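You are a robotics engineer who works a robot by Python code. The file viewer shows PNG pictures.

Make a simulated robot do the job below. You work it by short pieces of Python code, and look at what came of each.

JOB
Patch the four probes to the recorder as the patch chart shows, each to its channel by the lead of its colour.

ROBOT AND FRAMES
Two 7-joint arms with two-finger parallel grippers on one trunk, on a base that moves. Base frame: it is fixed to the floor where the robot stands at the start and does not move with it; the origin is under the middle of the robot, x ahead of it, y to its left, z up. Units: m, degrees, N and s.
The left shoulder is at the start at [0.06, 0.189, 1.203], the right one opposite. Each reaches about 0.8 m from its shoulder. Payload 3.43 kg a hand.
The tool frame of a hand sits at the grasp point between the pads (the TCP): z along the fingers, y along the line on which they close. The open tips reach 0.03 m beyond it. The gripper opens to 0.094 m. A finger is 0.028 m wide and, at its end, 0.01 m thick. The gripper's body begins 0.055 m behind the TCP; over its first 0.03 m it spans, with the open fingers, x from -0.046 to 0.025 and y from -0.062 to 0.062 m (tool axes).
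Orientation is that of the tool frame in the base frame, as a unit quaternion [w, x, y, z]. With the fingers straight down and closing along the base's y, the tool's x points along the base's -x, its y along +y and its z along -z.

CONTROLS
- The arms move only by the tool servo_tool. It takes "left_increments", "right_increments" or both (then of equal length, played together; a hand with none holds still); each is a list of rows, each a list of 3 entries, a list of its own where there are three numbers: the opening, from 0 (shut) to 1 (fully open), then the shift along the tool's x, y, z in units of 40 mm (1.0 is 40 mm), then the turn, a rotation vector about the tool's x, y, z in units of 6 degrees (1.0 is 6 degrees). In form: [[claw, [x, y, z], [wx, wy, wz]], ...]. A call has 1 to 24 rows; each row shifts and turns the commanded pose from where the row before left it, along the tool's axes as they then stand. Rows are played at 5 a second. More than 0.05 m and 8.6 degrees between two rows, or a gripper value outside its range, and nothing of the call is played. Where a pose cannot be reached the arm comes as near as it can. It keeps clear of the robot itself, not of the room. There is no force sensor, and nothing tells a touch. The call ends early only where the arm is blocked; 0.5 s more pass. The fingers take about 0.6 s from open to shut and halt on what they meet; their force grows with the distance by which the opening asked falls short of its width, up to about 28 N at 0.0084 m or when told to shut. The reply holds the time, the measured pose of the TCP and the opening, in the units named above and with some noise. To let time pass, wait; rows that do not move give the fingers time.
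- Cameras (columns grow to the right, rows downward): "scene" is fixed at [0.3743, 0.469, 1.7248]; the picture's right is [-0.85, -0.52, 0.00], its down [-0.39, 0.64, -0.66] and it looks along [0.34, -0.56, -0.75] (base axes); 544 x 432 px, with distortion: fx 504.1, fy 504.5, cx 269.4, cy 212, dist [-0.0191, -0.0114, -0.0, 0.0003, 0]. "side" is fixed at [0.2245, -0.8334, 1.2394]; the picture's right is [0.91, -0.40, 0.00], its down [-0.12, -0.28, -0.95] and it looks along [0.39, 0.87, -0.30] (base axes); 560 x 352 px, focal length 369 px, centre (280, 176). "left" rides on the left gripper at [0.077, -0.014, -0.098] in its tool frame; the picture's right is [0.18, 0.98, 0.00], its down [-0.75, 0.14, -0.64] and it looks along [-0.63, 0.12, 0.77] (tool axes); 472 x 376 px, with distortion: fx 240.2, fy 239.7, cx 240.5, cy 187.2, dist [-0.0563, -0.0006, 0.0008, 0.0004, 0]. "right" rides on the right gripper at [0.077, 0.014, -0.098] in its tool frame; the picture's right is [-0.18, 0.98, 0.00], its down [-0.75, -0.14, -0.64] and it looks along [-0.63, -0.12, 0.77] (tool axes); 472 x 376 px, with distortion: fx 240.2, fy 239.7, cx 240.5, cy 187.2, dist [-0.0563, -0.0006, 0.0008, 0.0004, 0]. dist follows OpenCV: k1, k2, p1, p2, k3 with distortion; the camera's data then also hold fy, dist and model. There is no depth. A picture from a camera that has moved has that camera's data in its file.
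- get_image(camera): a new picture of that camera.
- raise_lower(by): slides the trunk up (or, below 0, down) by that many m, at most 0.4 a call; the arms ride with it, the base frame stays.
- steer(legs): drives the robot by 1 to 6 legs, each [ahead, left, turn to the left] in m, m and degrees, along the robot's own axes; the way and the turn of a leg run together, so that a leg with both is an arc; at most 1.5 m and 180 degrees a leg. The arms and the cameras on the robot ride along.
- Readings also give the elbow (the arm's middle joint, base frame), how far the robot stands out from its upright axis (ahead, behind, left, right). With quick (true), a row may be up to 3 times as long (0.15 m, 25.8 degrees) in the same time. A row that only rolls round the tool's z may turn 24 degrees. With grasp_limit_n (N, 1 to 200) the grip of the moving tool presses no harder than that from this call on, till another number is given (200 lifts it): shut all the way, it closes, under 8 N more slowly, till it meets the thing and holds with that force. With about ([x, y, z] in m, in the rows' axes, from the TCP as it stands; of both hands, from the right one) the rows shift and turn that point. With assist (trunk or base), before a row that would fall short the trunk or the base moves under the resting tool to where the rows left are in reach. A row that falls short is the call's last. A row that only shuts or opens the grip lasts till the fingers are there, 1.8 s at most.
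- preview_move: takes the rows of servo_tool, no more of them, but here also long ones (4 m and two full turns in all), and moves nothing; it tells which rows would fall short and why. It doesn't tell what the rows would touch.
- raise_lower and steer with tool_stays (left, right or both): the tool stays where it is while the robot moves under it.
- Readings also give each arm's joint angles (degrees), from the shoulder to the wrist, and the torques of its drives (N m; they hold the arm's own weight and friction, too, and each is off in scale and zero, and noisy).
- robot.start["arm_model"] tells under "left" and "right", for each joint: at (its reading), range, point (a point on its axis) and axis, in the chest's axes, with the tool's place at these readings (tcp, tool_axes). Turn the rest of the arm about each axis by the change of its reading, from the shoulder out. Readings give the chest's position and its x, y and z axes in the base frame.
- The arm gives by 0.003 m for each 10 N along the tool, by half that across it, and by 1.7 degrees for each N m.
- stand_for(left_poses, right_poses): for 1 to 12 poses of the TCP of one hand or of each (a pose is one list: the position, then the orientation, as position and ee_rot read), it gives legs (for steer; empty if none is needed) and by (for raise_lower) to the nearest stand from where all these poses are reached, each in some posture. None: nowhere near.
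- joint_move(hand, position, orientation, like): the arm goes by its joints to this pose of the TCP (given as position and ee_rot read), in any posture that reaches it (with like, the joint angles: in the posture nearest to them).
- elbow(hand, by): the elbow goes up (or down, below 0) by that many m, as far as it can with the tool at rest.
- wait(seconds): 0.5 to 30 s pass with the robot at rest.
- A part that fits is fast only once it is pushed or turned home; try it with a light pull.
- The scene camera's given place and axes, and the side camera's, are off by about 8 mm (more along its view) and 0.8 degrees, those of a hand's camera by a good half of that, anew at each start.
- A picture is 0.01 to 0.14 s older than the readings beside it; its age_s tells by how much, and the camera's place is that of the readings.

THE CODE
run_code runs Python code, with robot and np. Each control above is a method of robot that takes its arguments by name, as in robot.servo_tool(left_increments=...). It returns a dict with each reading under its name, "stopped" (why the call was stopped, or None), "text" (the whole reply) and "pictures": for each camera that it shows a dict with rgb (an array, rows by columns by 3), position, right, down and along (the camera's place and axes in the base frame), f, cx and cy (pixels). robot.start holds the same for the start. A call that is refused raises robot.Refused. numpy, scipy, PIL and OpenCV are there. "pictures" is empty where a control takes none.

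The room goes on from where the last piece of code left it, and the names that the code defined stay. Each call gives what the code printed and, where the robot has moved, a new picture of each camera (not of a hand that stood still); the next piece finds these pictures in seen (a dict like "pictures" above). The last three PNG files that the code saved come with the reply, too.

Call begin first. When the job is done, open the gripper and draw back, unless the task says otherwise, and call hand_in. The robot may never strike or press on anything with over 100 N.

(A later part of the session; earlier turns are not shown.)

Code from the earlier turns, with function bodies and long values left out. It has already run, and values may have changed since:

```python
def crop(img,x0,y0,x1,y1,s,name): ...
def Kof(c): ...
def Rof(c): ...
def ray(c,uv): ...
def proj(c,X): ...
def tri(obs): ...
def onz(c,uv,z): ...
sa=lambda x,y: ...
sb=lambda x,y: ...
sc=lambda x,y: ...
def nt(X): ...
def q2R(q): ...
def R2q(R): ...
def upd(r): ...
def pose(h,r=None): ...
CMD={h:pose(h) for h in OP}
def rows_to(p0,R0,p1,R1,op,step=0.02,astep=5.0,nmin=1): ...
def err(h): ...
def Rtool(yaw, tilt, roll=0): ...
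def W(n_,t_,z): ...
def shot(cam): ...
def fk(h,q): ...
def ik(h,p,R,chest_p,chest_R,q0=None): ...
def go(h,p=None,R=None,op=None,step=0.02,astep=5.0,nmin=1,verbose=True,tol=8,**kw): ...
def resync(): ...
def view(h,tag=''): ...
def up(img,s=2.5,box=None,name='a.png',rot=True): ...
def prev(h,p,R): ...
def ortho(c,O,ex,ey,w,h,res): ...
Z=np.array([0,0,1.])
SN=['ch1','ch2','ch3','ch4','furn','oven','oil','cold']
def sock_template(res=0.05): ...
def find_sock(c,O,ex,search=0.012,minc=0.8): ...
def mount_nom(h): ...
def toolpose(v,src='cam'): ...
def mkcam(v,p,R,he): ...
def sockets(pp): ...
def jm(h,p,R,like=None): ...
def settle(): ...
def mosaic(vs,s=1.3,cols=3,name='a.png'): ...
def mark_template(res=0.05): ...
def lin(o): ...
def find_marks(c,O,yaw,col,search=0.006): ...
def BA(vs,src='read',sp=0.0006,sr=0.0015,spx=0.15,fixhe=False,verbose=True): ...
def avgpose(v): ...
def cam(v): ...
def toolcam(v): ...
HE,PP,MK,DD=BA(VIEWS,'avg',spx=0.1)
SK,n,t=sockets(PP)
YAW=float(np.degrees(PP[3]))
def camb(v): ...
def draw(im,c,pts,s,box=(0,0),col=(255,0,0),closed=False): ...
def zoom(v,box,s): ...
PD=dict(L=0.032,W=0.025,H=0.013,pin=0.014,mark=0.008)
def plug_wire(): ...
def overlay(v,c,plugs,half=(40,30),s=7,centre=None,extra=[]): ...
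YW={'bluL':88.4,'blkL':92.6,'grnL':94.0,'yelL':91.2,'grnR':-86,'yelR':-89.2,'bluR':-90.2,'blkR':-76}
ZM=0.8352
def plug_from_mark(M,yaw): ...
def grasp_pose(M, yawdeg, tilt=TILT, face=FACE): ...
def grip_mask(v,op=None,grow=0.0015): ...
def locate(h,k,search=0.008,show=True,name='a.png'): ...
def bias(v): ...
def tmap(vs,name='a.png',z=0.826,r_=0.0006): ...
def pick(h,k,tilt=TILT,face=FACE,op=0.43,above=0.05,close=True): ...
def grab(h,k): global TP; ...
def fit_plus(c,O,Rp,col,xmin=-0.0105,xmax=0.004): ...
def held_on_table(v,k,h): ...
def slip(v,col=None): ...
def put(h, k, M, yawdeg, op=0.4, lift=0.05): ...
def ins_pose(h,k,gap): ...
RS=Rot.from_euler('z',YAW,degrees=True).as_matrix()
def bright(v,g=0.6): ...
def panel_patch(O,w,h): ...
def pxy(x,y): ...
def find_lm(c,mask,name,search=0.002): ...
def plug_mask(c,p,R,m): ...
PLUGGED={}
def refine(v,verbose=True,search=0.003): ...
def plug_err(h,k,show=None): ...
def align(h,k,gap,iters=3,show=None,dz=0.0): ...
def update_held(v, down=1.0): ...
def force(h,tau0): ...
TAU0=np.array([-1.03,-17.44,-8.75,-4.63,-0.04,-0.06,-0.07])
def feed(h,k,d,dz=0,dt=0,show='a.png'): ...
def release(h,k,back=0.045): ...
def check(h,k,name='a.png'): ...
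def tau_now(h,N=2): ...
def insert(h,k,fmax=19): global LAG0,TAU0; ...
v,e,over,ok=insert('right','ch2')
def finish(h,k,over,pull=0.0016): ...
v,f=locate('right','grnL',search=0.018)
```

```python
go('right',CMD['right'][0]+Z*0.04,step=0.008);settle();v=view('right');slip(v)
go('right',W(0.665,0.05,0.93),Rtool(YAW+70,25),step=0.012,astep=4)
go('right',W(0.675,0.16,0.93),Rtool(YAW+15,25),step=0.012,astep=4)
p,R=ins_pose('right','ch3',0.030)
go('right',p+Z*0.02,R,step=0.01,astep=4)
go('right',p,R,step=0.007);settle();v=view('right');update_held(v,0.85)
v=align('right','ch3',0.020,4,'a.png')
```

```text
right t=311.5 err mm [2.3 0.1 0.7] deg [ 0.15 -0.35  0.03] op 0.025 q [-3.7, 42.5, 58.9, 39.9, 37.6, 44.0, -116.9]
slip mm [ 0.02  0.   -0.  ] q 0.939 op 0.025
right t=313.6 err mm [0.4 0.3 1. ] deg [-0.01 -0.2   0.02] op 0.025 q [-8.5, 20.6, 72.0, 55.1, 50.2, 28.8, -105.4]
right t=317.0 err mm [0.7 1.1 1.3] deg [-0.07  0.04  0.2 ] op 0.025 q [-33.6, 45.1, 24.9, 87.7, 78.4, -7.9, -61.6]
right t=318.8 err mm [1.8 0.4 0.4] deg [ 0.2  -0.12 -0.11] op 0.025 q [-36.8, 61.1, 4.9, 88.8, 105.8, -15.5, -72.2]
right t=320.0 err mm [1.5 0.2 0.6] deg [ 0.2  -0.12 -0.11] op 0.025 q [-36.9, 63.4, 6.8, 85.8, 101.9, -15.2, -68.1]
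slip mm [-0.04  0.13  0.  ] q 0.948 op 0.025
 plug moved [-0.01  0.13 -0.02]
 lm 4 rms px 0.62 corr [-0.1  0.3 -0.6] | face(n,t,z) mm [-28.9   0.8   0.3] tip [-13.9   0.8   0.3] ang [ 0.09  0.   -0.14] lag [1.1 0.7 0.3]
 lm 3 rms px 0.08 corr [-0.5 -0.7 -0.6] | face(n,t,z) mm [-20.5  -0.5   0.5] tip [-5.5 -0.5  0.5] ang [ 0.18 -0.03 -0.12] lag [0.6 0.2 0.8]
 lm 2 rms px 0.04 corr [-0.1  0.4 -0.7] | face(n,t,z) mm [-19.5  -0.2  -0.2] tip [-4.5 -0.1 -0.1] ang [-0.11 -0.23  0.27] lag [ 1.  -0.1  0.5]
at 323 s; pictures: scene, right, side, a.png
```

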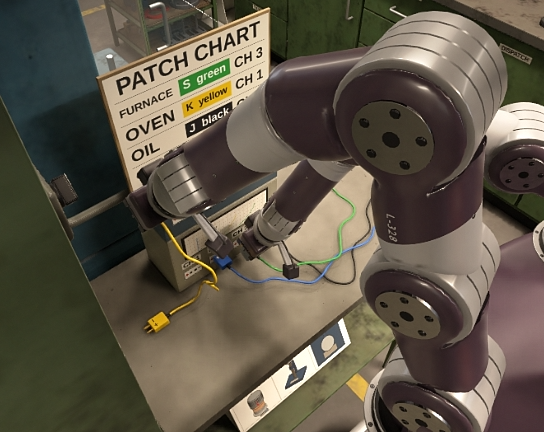

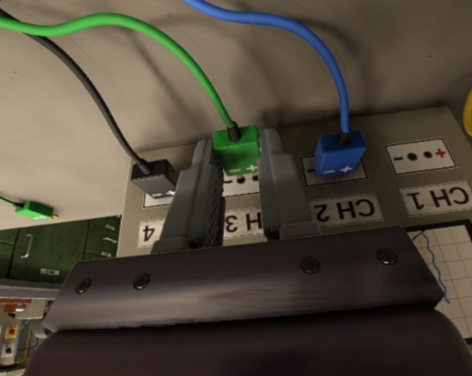

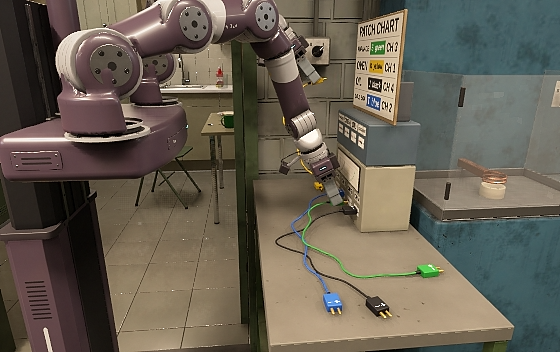

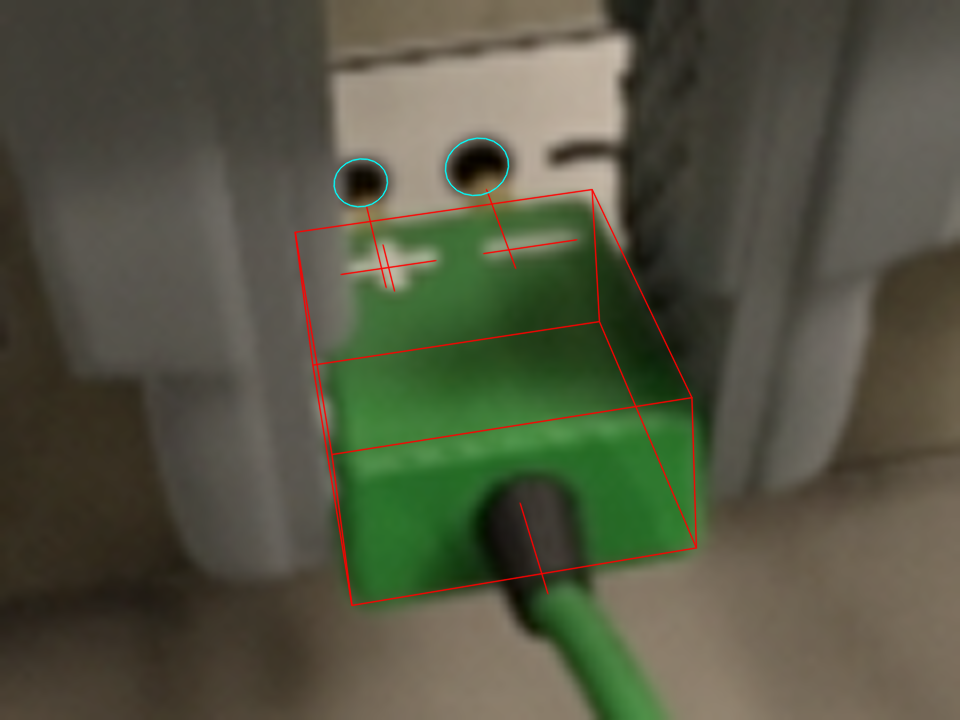

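```python
go('right',CMD['right'][0]+Z*0.0004,verbose=False)
v,e,over,ok=insert('right','ch3')
if ok and -e@n<0.0018: v=finish('right','ch3',over)
```

```text
lm 2 rms px 0.06 corr [-0.4 -1.1 -0.3] | face(n,t,z) mm [-16.    0.7   0.7] tip [-1.   0.8  0.8] ang [-0.11 -0.27  0.29] lag [1.5 0.8 0.9]
 lm 3 rms px 0.09 corr [-0.5 -0.1 -0.2] | face(n,t,z) mm [-13.3  -0.2  -0.3] tip [ 1.7 -0.2 -0.3] ang [-0.07 -0.26  0.31] lag [1.3 0.4 0.4]
slip mm [ 0.01 -0.   -0.  ] q 0.953 op 0.025
   force n,t,z [ 1.3 -0.2 -0.4]
 lm 3 rms px 0.09 corr [-0.4 -0.6  0.4] | face(n,t,z) mm [-10.9  -0.1   0.2] tip [4.1 0.  0.2] ang [-0.07 -0.14  0.31] lag [0.7 0.5 1. ]
slip mm [-0.   -0.01 -0.  ] q 0.948 op 0.025
   force n,t,z [ 0.8 -1.3  1.3]
 lm 3 rms px 0.09 corr [-0.7 -0.2 -0.4] | face(n,t,z) mm [-7.9 -0.2  0.3] tip [ 7.1 -0.1  0.3] ang [-0.16 -0.08  0.19] lag [0.7 0.5 1.1]
slip mm [-0.02 -0.02 -0.  ] q 0.93 op 0.025
   force n,t,z [ 2.7 -0.3  0.4]
 lm 3 rms px 0.06 corr [ 0.  -0.4 -1. ] | face(n,t,z) mm [-7.1 -0.3  0.3] tip [ 7.9 -0.2  0.3] ang [-0.09  0.01  0.34] lag [-0.5  0.3  1.2]
slip mm [-0.02 -0.02  0.  ] q 0.931 op 0.025
   force n,t,z [ 5.2 -1.2 -0.1]
 lm 3 rms px 0.07 corr [ 0.3 -0.6  0.9] | face(n,t,z) mm [-5.7 -0.2  0.2] tip [ 9.3 -0.1  0.2] ang [-0.12  0.08  0.42] lag [-1.   0.4  1.1]
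slip mm [-0.03 -0.02  0.  ] q 0.923 op 0.025
   force n,t,z [ 9.  -0.5 -1.7]
 lm 3 rms px 0.07 corr [-0.1 -0.1 -0.3] | face(n,t,z) mm [-5.3 -0.3  0.3] tip [ 9.7 -0.3  0.4] ang [-0.13 -0.05  0.31] lag [-2.7  0.3  1.2]
slip mm [-0.04 -0.02  0.  ] q 0.922 op 0.025
   force n,t,z [13.  -0.1 -4.6]
 lm 3 rms px 0.08 corr [-0.3  0.6 -0.3] | face(n,t,z) mm [-2.9 -0.3  0.3] tip [12.1 -0.2  0.4] ang [-0.13 -0.04  0.26] lag [-2.3  0.3  1.2]
slip mm [-0.04 -0.04  0.  ] q 0.916 op 0.025
   force n,t,z [11.8  0.5 -4.5]
 lm 3 rms px 0.09 corr [-0.4 -0.4 -0.2] | face(n,t,z) mm [-0.5 -0.1  0.3] tip [14.5 -0.1  0.3] ang [-0.17 -0.02  0.34] lag [-1.9  0.5  1.2]
slip mm [-0.04 -0.05 -0.  ] q 0.907 op 0.025
   force n,t,z [11.3  0.1 -3.6]
 lm 3 rms px 0.08 corr [-0.5 -0.1 -0.3] | face(n,t,z) mm [-0.5 -0.1  0.2] tip [14.5 -0.   0.2] ang [-0.17  0.14  0.19] lag [-3.1  0.6  1.1]
slip mm [-0.05 -0.04  0.  ] q 0.911 op 0.025
   force n,t,z [16.5  1.6 -6.4]
 lm 3 rms px 0.08 corr [-0.6 -0.1 -0.3] | face(n,t,z) mm [-0.5 -0.1  0.2] tip [14.4 -0.1  0.2] ang [-0.13  0.18  0.22] lag [-4.4  0.5  1.2]
slip mm [-0.06 -0.05  0.  ] q 0.908 op 0.025
   force n,t,z [17.6 -0.8 -5.7]
STOPS at gap 0.5 mm, over 5.9
 lm 3 rms px 0.08 corr [-0.6 -0.1 -0.3] | face(n,t,z) mm [-0.5 -0.1  0.2] tip [14.5 -0.1  0.2] ang [-0.14  0.18  0.22] lag [-4.4  0.6  1.2]
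 lm 3 rms px 0.07 corr [-0.4 -0.1 -0.4] | face(n,t,z) mm [-0.8 -0.2  0.3] tip [14.2 -0.2  0.4] ang [-0.16 -0.46  0.04] lag [2.5 0.6 0.9]
slip mm [-0.04 -0.05  0.  ] q 0.908 op 0.025
   force n,t,z [-3.6  0.6 -1.1]
 pull moved it 0.30 mm
 lm 3 rms px 0.07 corr [-0.1 -0.6 -0.5] | face(n,t,z) mm [-0.4 -0.1  0.2] tip [14.6 -0.   0.2] ang [-0.28  0.12  0.25] lag [-3.4  0.6  1.2]
slip mm [-0.04 -0.05 -0.  ] q 0.909 op 0.025
   force n,t,z [15.4  0.7 -7.9]
 after press -0.10 mm
right t=343.7 err mm [ 2.9 -0.4  1.6] deg [ 0.02 -0.16  0.  ] op 0.0359 q [-37.0, 58.7, 2.9, 92.2, 109.4, -16.0, -76.2]
 lm 4 rms px 0.44 corr [-0.3  0.2 -0.5] ch3 grnL marks off home (mm) (array([ 0. , -0.1,  0. ]), np.float64(0.95), np.float64(1.0))
at 344 s; pictures: scene, right, side, a.png
```

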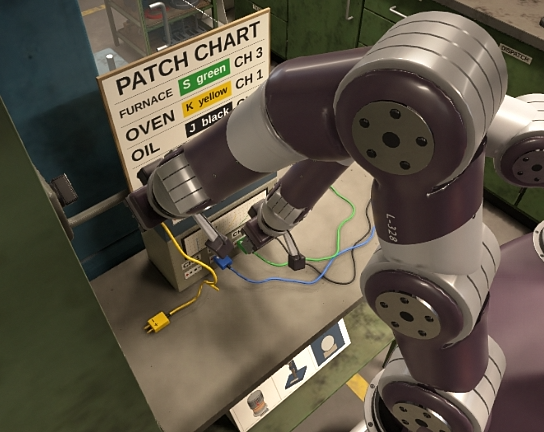

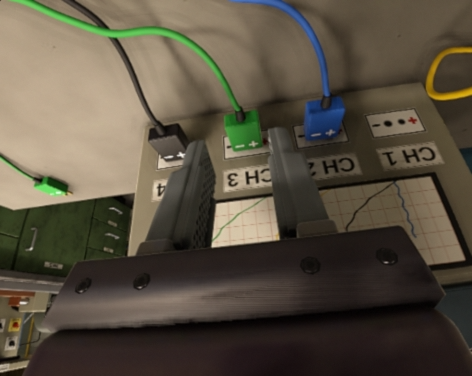

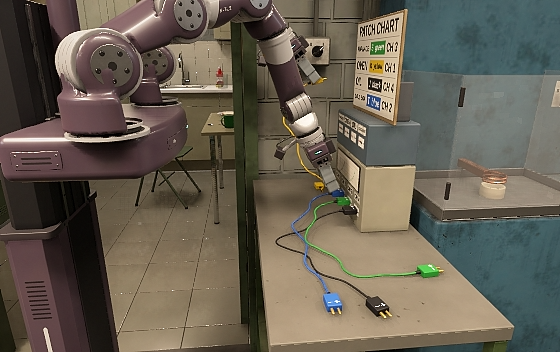

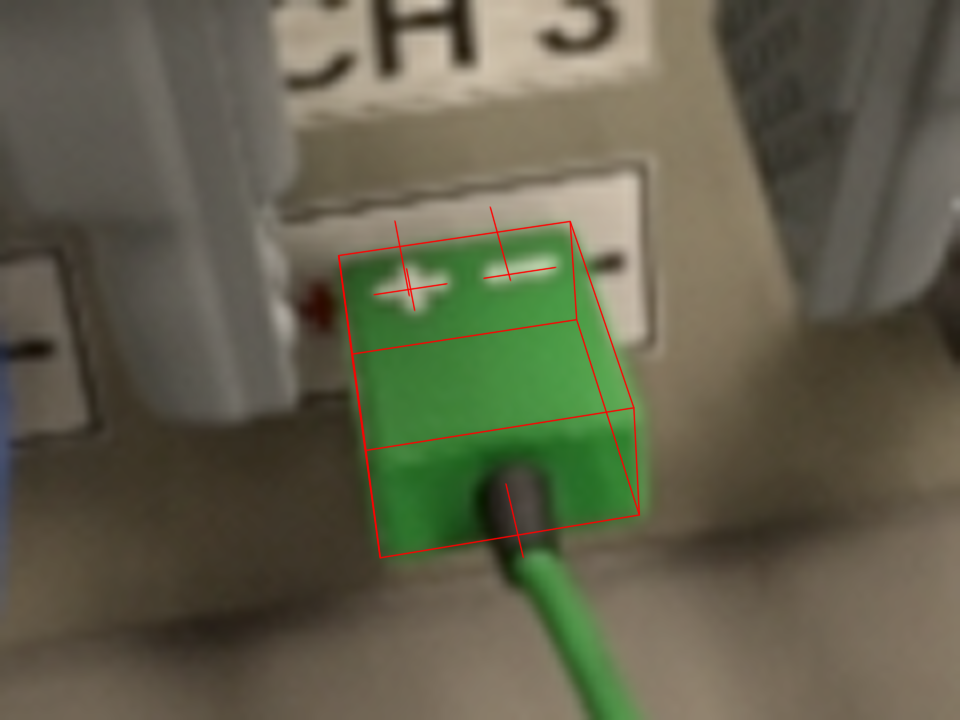

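```python
go('right',W(0.62,0.06,1.0),Rtool(YAW+20,20),op=0.6,astep=6)
go('right',W(0.60,0.02,1.02),Rtool(YAW+65,12),astep=6)
go('left',W(0.66,0.37,1.08),Rtool(YAW,25),step=0.012,astep=3)
go('left',W(0.655,0.35,0.96),Rtool(YAW,25),step=0.012,astep=3);settle();v=view('left');slip(v)
vr=view('right');up(vr['rgb'],2.5)
```

```text
right t=346.3 err mm [1.  0.7 0.1] deg [-0.07 -0.17 -0.23] op 0.0557 q [-22.2, 20.0, 33.4, 106.6, 66.9, -0.9, -64.7]
right t=349.2 err mm [2.4 0.9 0.6] deg [-0.06 -0.29 -0.16] op 0.0557 q [-12.0, 24.3, 19.0, 113.5, 31.7, 18.3, -82.7]
left t=352.6 err mm [-0.3  2.1  1.1] deg [-0.14 -0.12 -0.03] op 0.025 q [14.3, 30.9, -8.9, 130.4, 63.7, 6.7, -76.4]
left t=355.2 err mm [-2.1  1.6  0.5] deg [-0.14 -0.12 -0.03] op 0.025 q [11.0, 8.4, 67.2, 82.2, 120.0, 5.4, -130.0]
slip mm [0.05 0.06 0.  ] q 0.853 op 0.025
at 356 s; pictures: scene, right, left, side, a.png
```

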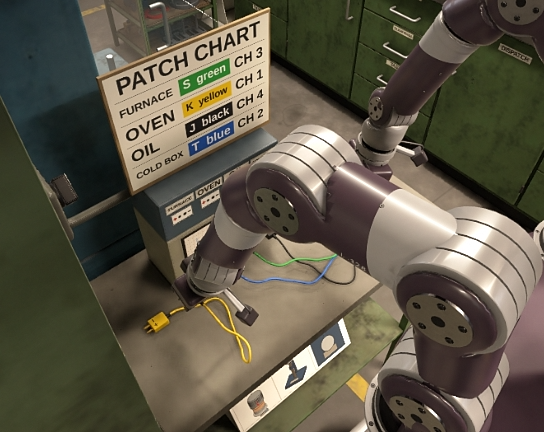

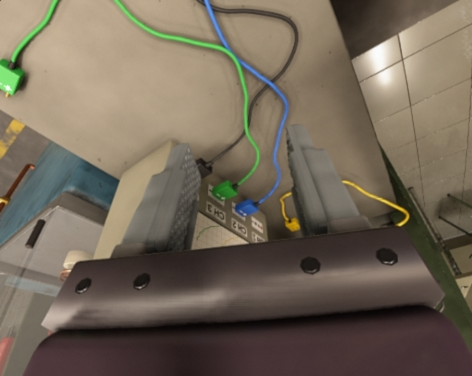

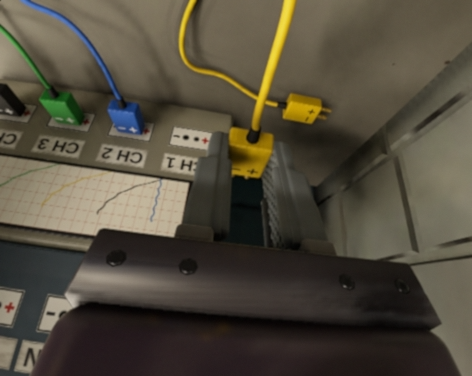

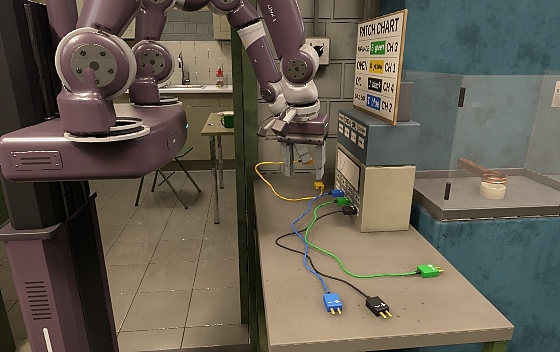

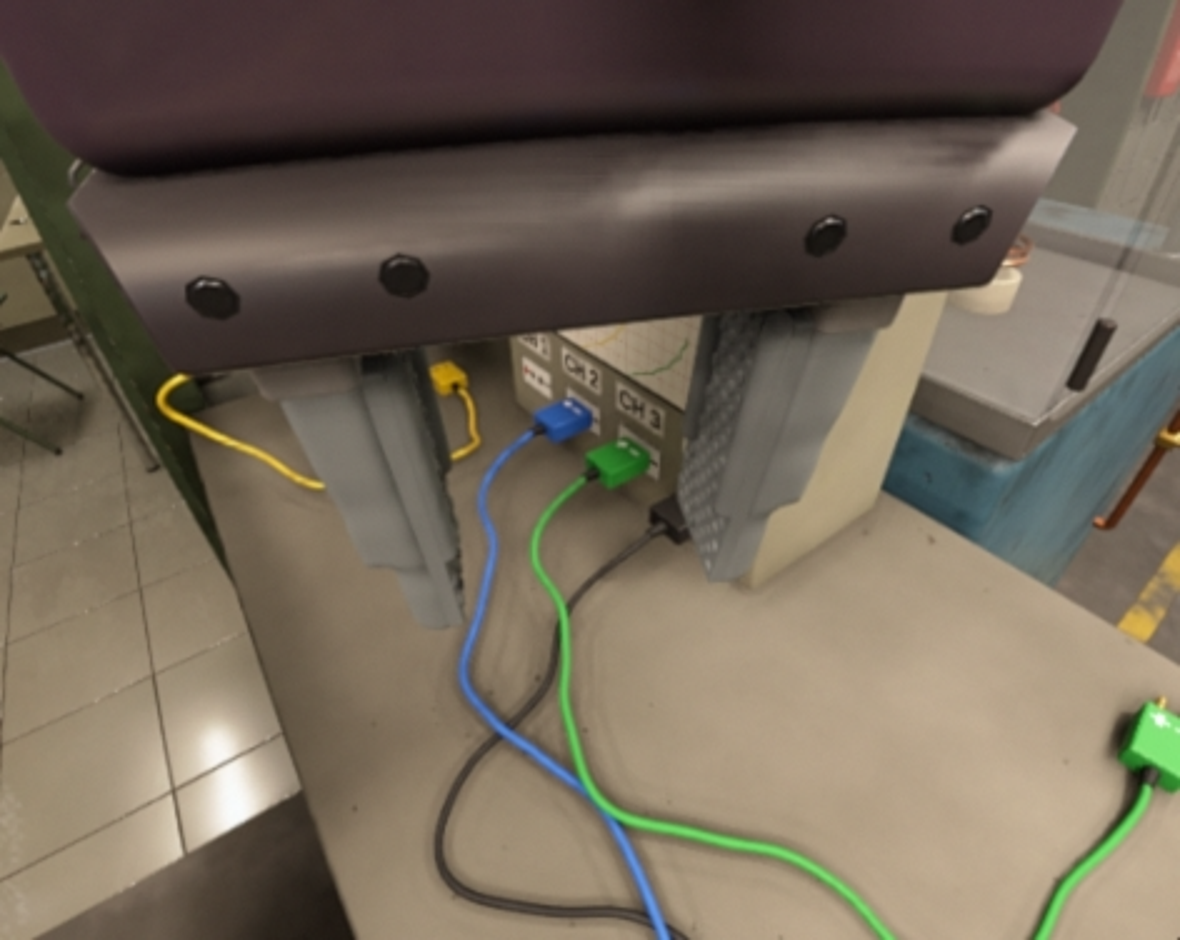

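```python
p,R=ins_pose('left','ch1',0.045);go('left',p+Z*0.015+t*0.01,R,step=0.01)
p,R=ins_pose('left','ch1',0.030);go('left',p,R,step=0.007);settle();v=view('left');slip(v)
v=align('left','ch1',0.020,4,'a.png')
```

```text
left t=357.6 err mm [1.3 1.1 0.7] deg [-0.27  0.14  0.22] op 0.025 q [3.9, 15.0, 78.9, 62.0, 124.0, 1.9, -127.5]
left t=358.9 err mm [-0.4  2.  -0.6] deg [-0.27  0.14  0.22] op 0.025 q [2.2, 21.1, 77.0, 57.2, 124.1, 1.1, -126.1]
slip mm [0.1  0.04 0.  ] q 0.911 op 0.025
 lm 4 rms px 0.03 corr [ 0.1 -0.2 -0. ] | face(n,t,z) mm [-30.5   0.4  -0.2] tip [-15.5   0.4  -0.2] ang [-0.27 -0.05  0.14] lag [-0.5  0.4 -0.3]
 lm 3 rms px 0.03 corr [-0.4  0.5 -0.6] | face(n,t,z) mm [-19.9   0.7   0.3] tip [-4.9  0.8  0.2] ang [0.42 0.01 0.09] lag [-0.3  0.9 -0. ]
 lm 3 rms px 0.03 corr [ 0.6  0.5 -0.5] | face(n,t,z) mm [-20.2  -0.5   0.3] tip [-5.2 -0.6  0.3] ang [-0.3   0.05 -0.47] lag [-0.5  0.8  0.3]
 lm 3 rms px 0.05 corr [ 0.7  0.2 -0.3] | face(n,t,z) mm [-19.5   0.    0.6] tip [-4.5  0.1  0.6] ang [ 0.15 -0.16  0.14] lag [-0.1  0.7  0.8]
at 363 s; pictures: scene, left, side, a.png
```

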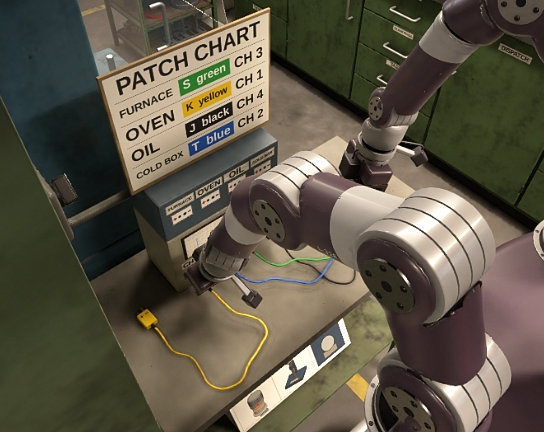

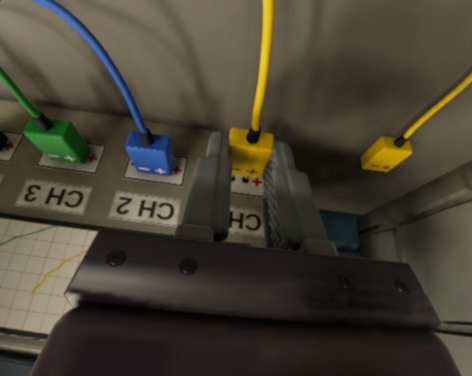

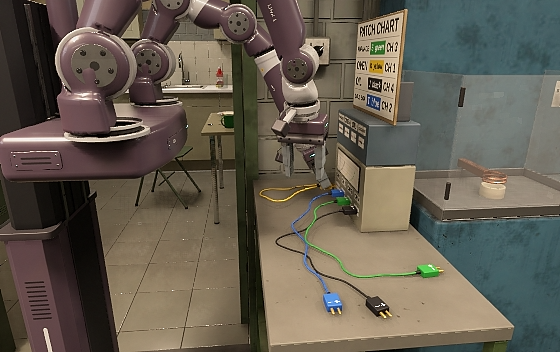

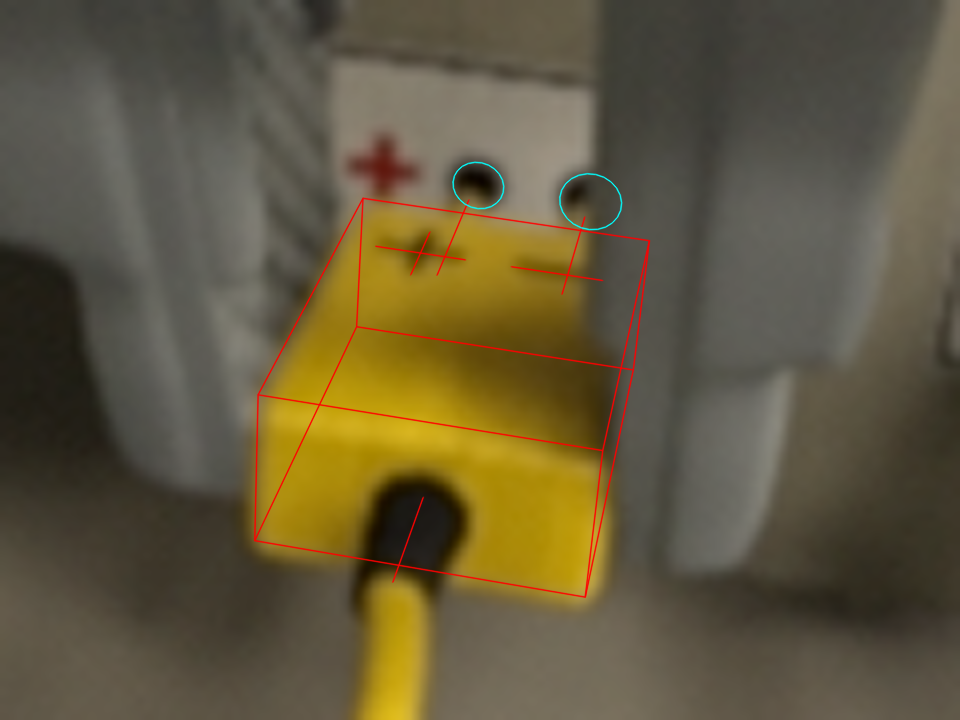

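```python
v,e,over,ok=insert('left','ch1')
if ok and -e@n<0.0018: v=finish('left','ch1',over)
```

```text
lm 3 rms px 0.03 corr [0.4 0.6 0.5] | face(n,t,z) mm [-16.7  -0.5  -0.2] tip [-1.7 -0.5 -0.2] ang [ 0.08 -0.14  0.09] lag [-0.3  0.2  0. ]
 lm 3 rms px 0.03 corr [-0.  -0.3 -0.6] | face(n,t,z) mm [-14.2   0.7   0.1] tip [0.8 0.7 0.2] ang [ 0.11 -0.19  0.12] lag [-0.8  1.   0.2]
slip mm [0.06 0.02 0.  ] q 0.874 op 0.025
   force n,t,z [-0.2 -0.5  0.1]
 lm 3 rms px 0.02 corr [ 0.2  0.3 -0.3] | face(n,t,z) mm [-10.8   0.5  -0.2] tip [ 4.2  0.5 -0.1] ang [ 0.09 -0.13  0.03] lag [-0.4  0.8 -0.1]
slip mm [ 0.06  0.02 -0.  ] q 0.839 op 0.025
   force n,t,z [-1.4 -0.6  2. ]
 lm 3 rms px 0.02 corr [ 0.2 -0.3 -0.1] | face(n,t,z) mm [-9.   0.5 -0.2] tip [ 6.   0.5 -0.1] ang [ 0.05 -0.1   0.  ] lag [-1.5  0.9 -0.1]
slip mm [ 0.07  0.01 -0.  ] q 0.802 op 0.025
   force n,t,z [-1.7  0.2  5.9]
 lm 3 rms px 0.03 corr [ 0.3  0.1 -0.9] | face(n,t,z) mm [-8.7  0.5 -0.1] tip [ 6.3  0.6 -0.1] ang [ 0.06 -0.07  0.08] lag [-3.2  0.9  0. ]
slip mm [0.08 0.02 0.  ] q 0.803 op 0.025
   force n,t,z [0.3 0.7 3.9]
 lm 3 rms px 0.03 corr [ 0.1  0.  -0.7] | face(n,t,z) mm [-5.9  0.4 -0. ] tip [ 9.1  0.5 -0.1] ang [0.12 0.15 0.13] lag [-2.3  0.8  0.2]
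slip mm [0.08 0.02 0.  ] q 0.767 op 0.025
   force n,t,z [-1.7 -0.4  7.9]
 lm 3 rms px 0.02 corr [ 0.1  0.  -0.6] | face(n,t,z) mm [-5.3  0.4  0. ] tip [ 9.7  0.4 -0. ] ang [0.17 0.2  0.18] lag [-3.7  0.6  0.3]
slip mm [ 0.09  0.06 -0.  ] q 0.759 op 0.025
   force n,t,z [ 1.2 -0.9  4.6]
 lm 3 rms px 0.03 corr [ 0.   0.4 -0.2] | face(n,t,z) mm [-4.   0.3 -0.1] tip [11.   0.4 -0.1] ang [0.15 0.18 0.15] lag [-4.4  0.6  0.2]
slip mm [ 0.08  0.03 -0.  ] q 0.771 op 0.025
   force n,t,z [ 1.2 -0.9  7.5]
 lm 3 rms px 0.03 corr [ 0.1 -0.2 -0.5] | face(n,t,z) mm [-3.5  0.4 -0. ] tip [11.5  0.4 -0.2] ang [0.15 0.48 0.15] lag [-5.7  0.7  0.4]
slip mm [ 0.07 -0.01 -0.  ] q 0.762 op 0.025
   force n,t,z [ 2.2 -0.4  7.8]
 lm 2 rms px 0.05 corr [ 0.3 -0.  -0.7] | face(n,t,z) mm [ 0.3  0.5 -0.1] tip [15.3  0.5 -0.1] ang [0.04 0.2  0.03] lag [-4.1  0.9  0.2]
slip mm [-0.04 -0.03  0.  ] q 0.782 op 0.025
   force n,t,z [2.1 0.3 5. ]
 lm 2 rms px 0.06 corr [ 0.4  0.  -0.8] | face(n,t,z) mm [ 0.6  0.5 -0.1] tip [15.6  0.5 -0.2] ang [ 0.04  0.31 -0.05] lag [-5.   0.9  0.2]
slip mm [-0.03 -0.04  0.  ] q 0.79 op 0.025
   force n,t,z [1.2 1.2 9.6]
 lm 2 rms px 0.03 corr [ 0.1 -0.3 -0.3] | face(n,t,z) mm [ 0.8  0.4 -0.1] tip [15.8  0.4 -0.2] ang [ 0.08  0.34 -0.03] lag [-6.1  0.8  0.2]
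slip mm [-0.06 -0.01  0.  ] q 0.858 op 0.025
   force n,t,z [ 2.   0.1 10.5]
STOPS at gap -0.8 mm, over 5.9
 lm 2 rms px 0.04 corr [ 0.1 -0.3 -0.3] | face(n,t,z) mm [ 0.8  0.4 -0.1] tip [15.8  0.4 -0.2] ang [ 0.08  0.34 -0.03] lag [-6.1  0.8  0.2]
 lm 2 rms px 0.05 corr [ 0.3 -0.2 -0. ] | face(n,t,z) mm [0.2 0.6 0. ] tip [15.2  0.6  0.1] ang [ 0.05 -0.2   0.13] lag [0.5 1.  0.1]
slip mm [-0.04  0.03 -0.  ] q 0.858 op 0.025
   force n,t,z [-7.1  0.1  7.5]
 pull moved it 0.58 mm
 lm 2 rms px 0.03 corr [ 0.1 -0.5  0.3] | face(n,t,z) mm [0.3 0.6 0. ] tip [15.3  0.6 -0.1] ang [0.1  0.32 0.13] lag [-5.8  0.9  0.4]
slip mm [-0.03 -0.05  0.  ] q 0.782 op 0.025
   force n,t,z [3.1 0.8 7.7]
 after press 0.48 mm
left t=383.8 err mm [-0.5  2.1  0.9] deg [-0.26  0.08  0.27] op 0.036 q [2.0, 17.1, 67.9, 70.1, 120.3, 0.4, -121.6]
 lm 4 rms px 0.13 corr [-0.2  0.6 -0.1] ch1 yelR marks off home (mm) (array([-0.6,  0.6,  0. ]), np.float64(0.95), np.float64(1.0))
at 384 s; pictures: scene, left, side, a.png
```

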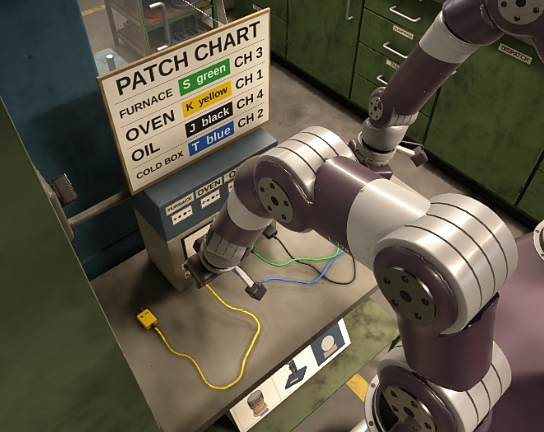

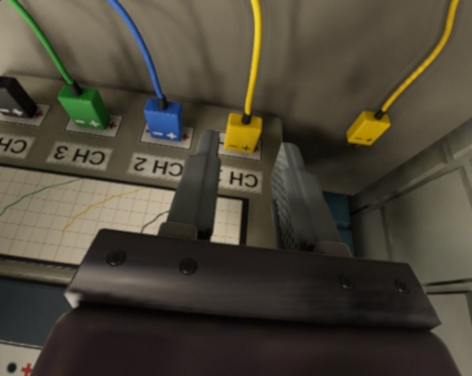

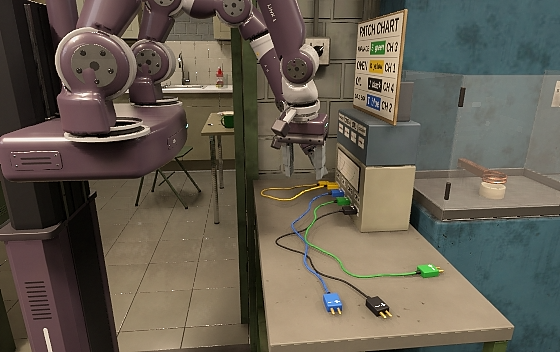

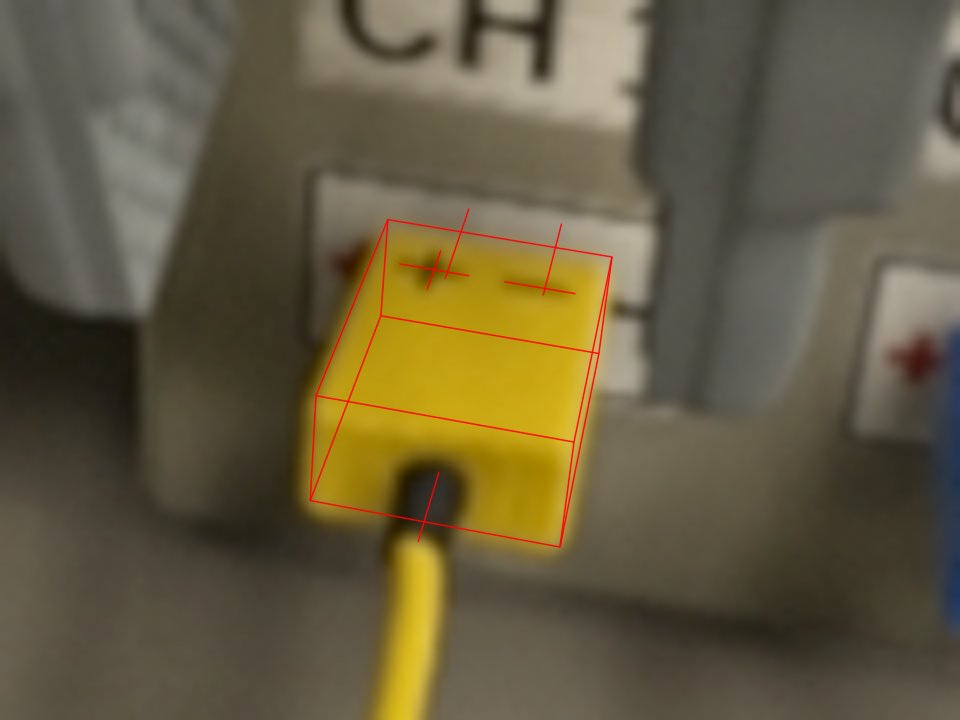

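```python
go('right',W(0.56,-0.15,1.02),Rtool(YAW+30,10),op=1.0,astep=6)
CV=[]
for a,b,z,yw,tl in [(0.685,0.275,0.945,0,5),(0.685,0.275,0.915,0,30),(0.685,0.15,0.915,0,30),(0.685,0.15,0.945,0,5),(0.67,0.21,0.96,0,8)]:
    go('left',W(a,b,z),Rtool(YAW+yw,tl),op=1.0,astep=5,step=0.015);settle();v=view('left','seat');refine(v);CV.append(v);print()
def seat_report(vs,keys):
    for k in keys:
        M0=SK[k]+RS@np.array([-PD['mark'],0,PD['markz']]);obs=[];ds=[]
        for v in vs:
            c=camb(v);uv=proj(c,M0)[0].round().astype(int)
            if not(12<uv[0]<460 and 12<uv[1]<364) or grip_mask(v)[uv[1]-5:uv[1]+6,uv[0]-14:uv[0]+15].any(): continue
            f=find_marks(c,M0,np.radians(YAW),PLUGGED[k][:3],0.004)
            if f is not None and f[1]>0.88: obs.append((c,f[0]));ds.append(np.round(nt(f[4]-M0)[:2]*1000,1))
        print(k,PLUGGED[k],ds,np.round(nt(tri(obs)[0]-M0)*1000,2) if len(obs)>1 else None)
seat_report(CV,SN[:4]);mosaic([bright(x,0.8) for x in CV[:4]],2,2)
```

```text
right t=386.7 err mm [ 3.5 -0.7  0. ] deg [-0.01 -0.16  0.25] op 0.0939 q [15.9, 16.6, 24.5, 121.5, 35.9, 12.5, -80.8]
left t=390.0 err mm [-2.5 -0.7 -1.2] deg [ 2.22 -2.66  0.29] op 0.0939 q [-3.7, 55.4, 1.8, 103.3, 164.8, -13.1, -161.7]
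 lm 7 rms px 0.10 corr [-0.4  0.2 -0.3] 
STOPPED None
clock: 390.8
left_position: [0.7339, 0.0494, 0.9446]
left_ee_rot: [0.063, 0.155, 0.986, 0.016]
left_opening: 0.0939
left_joint angles: [-3.6, 55.4, 1.9, 103.2, 164.8, -13.1, -161.7]
left_joint torques: [0.64, -21.22, -8.08, -2.36, -0.01, 0.13, -0.02]
left_elbow: [0.5904, 0.0942, 1.3942]
left hand out of reach, approached as far as the arm can: row 1 (row 1: joint 5 at its end (1 is at the shoulder); short by 0.006 m and 4.0 degrees)
right_position: [0.4882, -0.3159, 1.0188]
right_ee_rot: [0.088, -0.106, 0.99, 0.009]
right_opening: 0.0939
right_joint angles: [15.9, 11.2, 41.4, 110.5, 37.4, 12.0, -82.5]
right_joint torques: [-0.75, -10.74, -7.36, -3.3, 0.17, -0.08, -0.13]
right_elbow: [0.3598, -0.2583, 1.472]
left joints allow a turn about the tool's z of: [10.0, -330.0]
trunk travel left (down, up): [-0.818, 0.172]
robot x, y, heading: [0.2121, 0.0383, -18.1]
stands out: [0.53, 0.252, 0.26, 0.322]
chest position: [0.2147, 0.0358, 1.2458]
chest axes: [[0.9507, -0.31, -0.0019], [0.31, 0.9507, 0.0003], [0.0017, -0.0009, 1.0]]
Traceback (most recent call last):
  File "code54", line 5, in <module>
    go('left',W(a,b,z),Rtool(YAW+yw,tl),op=1.0,astep=5,step=0.015);settle();v=view('left','seat');refine(v);CV.append(v);print()
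    ~~^^^^^^^^^^^^^^^^^^^^^^^^^^^^^^^^^^^^^^^^^^^^^^^^^^^^^^^^^^^^
  File "code7", line 10, in go
    print('STOPPED',r['stopped']);CMD[h]=pose(h);print(r['text']);raise RuntimeError('stopped')
                                                                  ^^^^^^^^^^^^^^^^^^^^^^^^^^^^^
RuntimeError: stopped
at 391 s; pictures: scene, right, left, side
```

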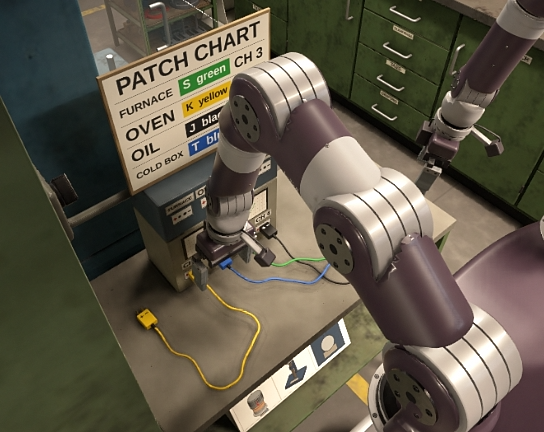

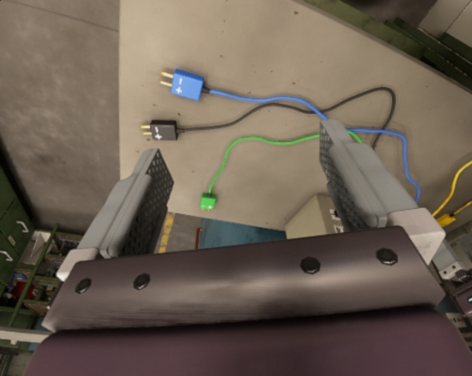

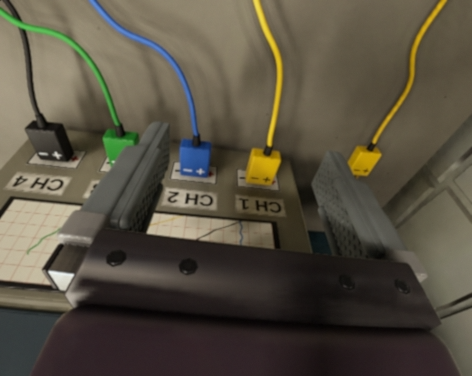

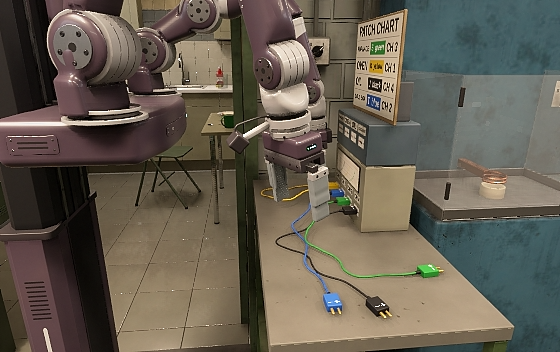

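```python
p,R=CMD['left'];go('left',W(0.60,0.28,1.01),R,step=0.012)
jm('left',W(0.59,0.28,1.01),Rtool(YAW,0),like=[0,30,25,105,0,20,0])
for a,b,z,yw,tl in [(0.685,0.275,0.915,0,28),(0.685,0.15,0.915,0,28),(0.685,0.15,0.945,0,5),(0.67,0.21,0.96,0,8)]:
    go('left',W(a,b,z),Rtool(YAW+yw,tl),op=1.0,astep=5,step=0.015);settle();v=view('left','seat');refine(v);CV.append(v);print()
def seat_report(vs,keys):
    for k in keys:
        M0=SK[k]+RS@np.array([-PD['mark'],0,PD['markz']]);obs=[];ds=[]
        for v in vs:
            c=camb(v);uv=proj(c,M0)[0].round().astype(int)
            if not(12<uv[0]<460 and 12<uv[1]<364) or grip_mask(v)[uv[1]-5:uv[1]+6,uv[0]-14:uv[0]+15].any(): continue
            f=find_marks(c,M0,np.radians(YAW),PLUGGED[k][:3],0.004)
            if f is not None and f[1]>0.88: obs.append((c,f[0]));ds.append(np.round(nt(f[4]-M0)[:2]*1000,1).tolist())
        print(k,PLUGGED[k],ds,np.round(nt(tri(obs)[0]-M0)*1000,2) if len(obs)>1 else None)
seat_report(CV,SN[:4]);mosaic([bright(x,0.8) for x in CV[:4]],2,2)
```

```text
left t=393.2 err mm [2.8 1.5 0.9] deg [0. 0. 0.] op 0.0939 q [-3.2, 35.7, 6.7, 123.4, 155.3, -8.1, -152.5]
left jm t=396.2 [ 0.3 -1.8  0.7] [-0.06  0.36 -0.03] [-1.5, 34.7, 5.2, 121.3, 0.7, 18.9, 0.8]
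left t=399.2 err mm [-0.8  0.1  0.3] deg [ 0.05  0.23 -0.1 ] op 0.0939 q [-2.5, 6.9, 86.7, 57.3, -39.5, 1.7, 41.7]
 lm 8 rms px 0.38 corr [ 0.8 -0.  -0.5] 
left t=402.6 err mm [0.  0.5 0.7] deg [ 0.05  0.23 -0.1 ] op 0.0939 q [-22.5, 12.4, 86.1, 48.1, -54.9, 12.6, 74.3]
 lm 5 rms px 0.16 corr [-0.1  0.2 -0.6] 
left t=404.5 err mm [ 1.1 -1.3  0.2] deg [-0.16 -0.2  -0.18] op 0.0939 q [-18.6, 37.0, 33.0, 76.1, -3.3, 28.9, 21.3]
 lm 5 rms px 0.20 corr [-0.8 -0.1 -0.4] 
left t=406.4 err mm [-0.6 -0.4  0.6] deg [-0.21  0.14 -0.1 ] op 0.0939 q [-11.4, 27.8, 37.1, 85.4, -3.8, 21.6, 14.7]
 lm 3 rms px 0.05 corr [0.1 0.9 0.3] 
ch1 yelR [[-0.1, 0.3], [0.1, 0.6]] [-0.4  0.3  0.3]
ch2 bluL [[-0.3, -0.2], [-0.2, -0.2], [-0.5, 0.1]] [-0.8 -0.1  0.4]
ch3 grnL [[0.2, 0.0], [-0.3, -0.1], [-0.3, -0.2]] [-0.7 -0.2  0.5]
ch4 blkL [[-0.4, -0.2], [-0.4, -0.5], [-0.3, -0.1], [-0.5, -0.2]] [-0.7 -0.1  0.2]
at 407 s; pictures: scene, left, side, a.png
```

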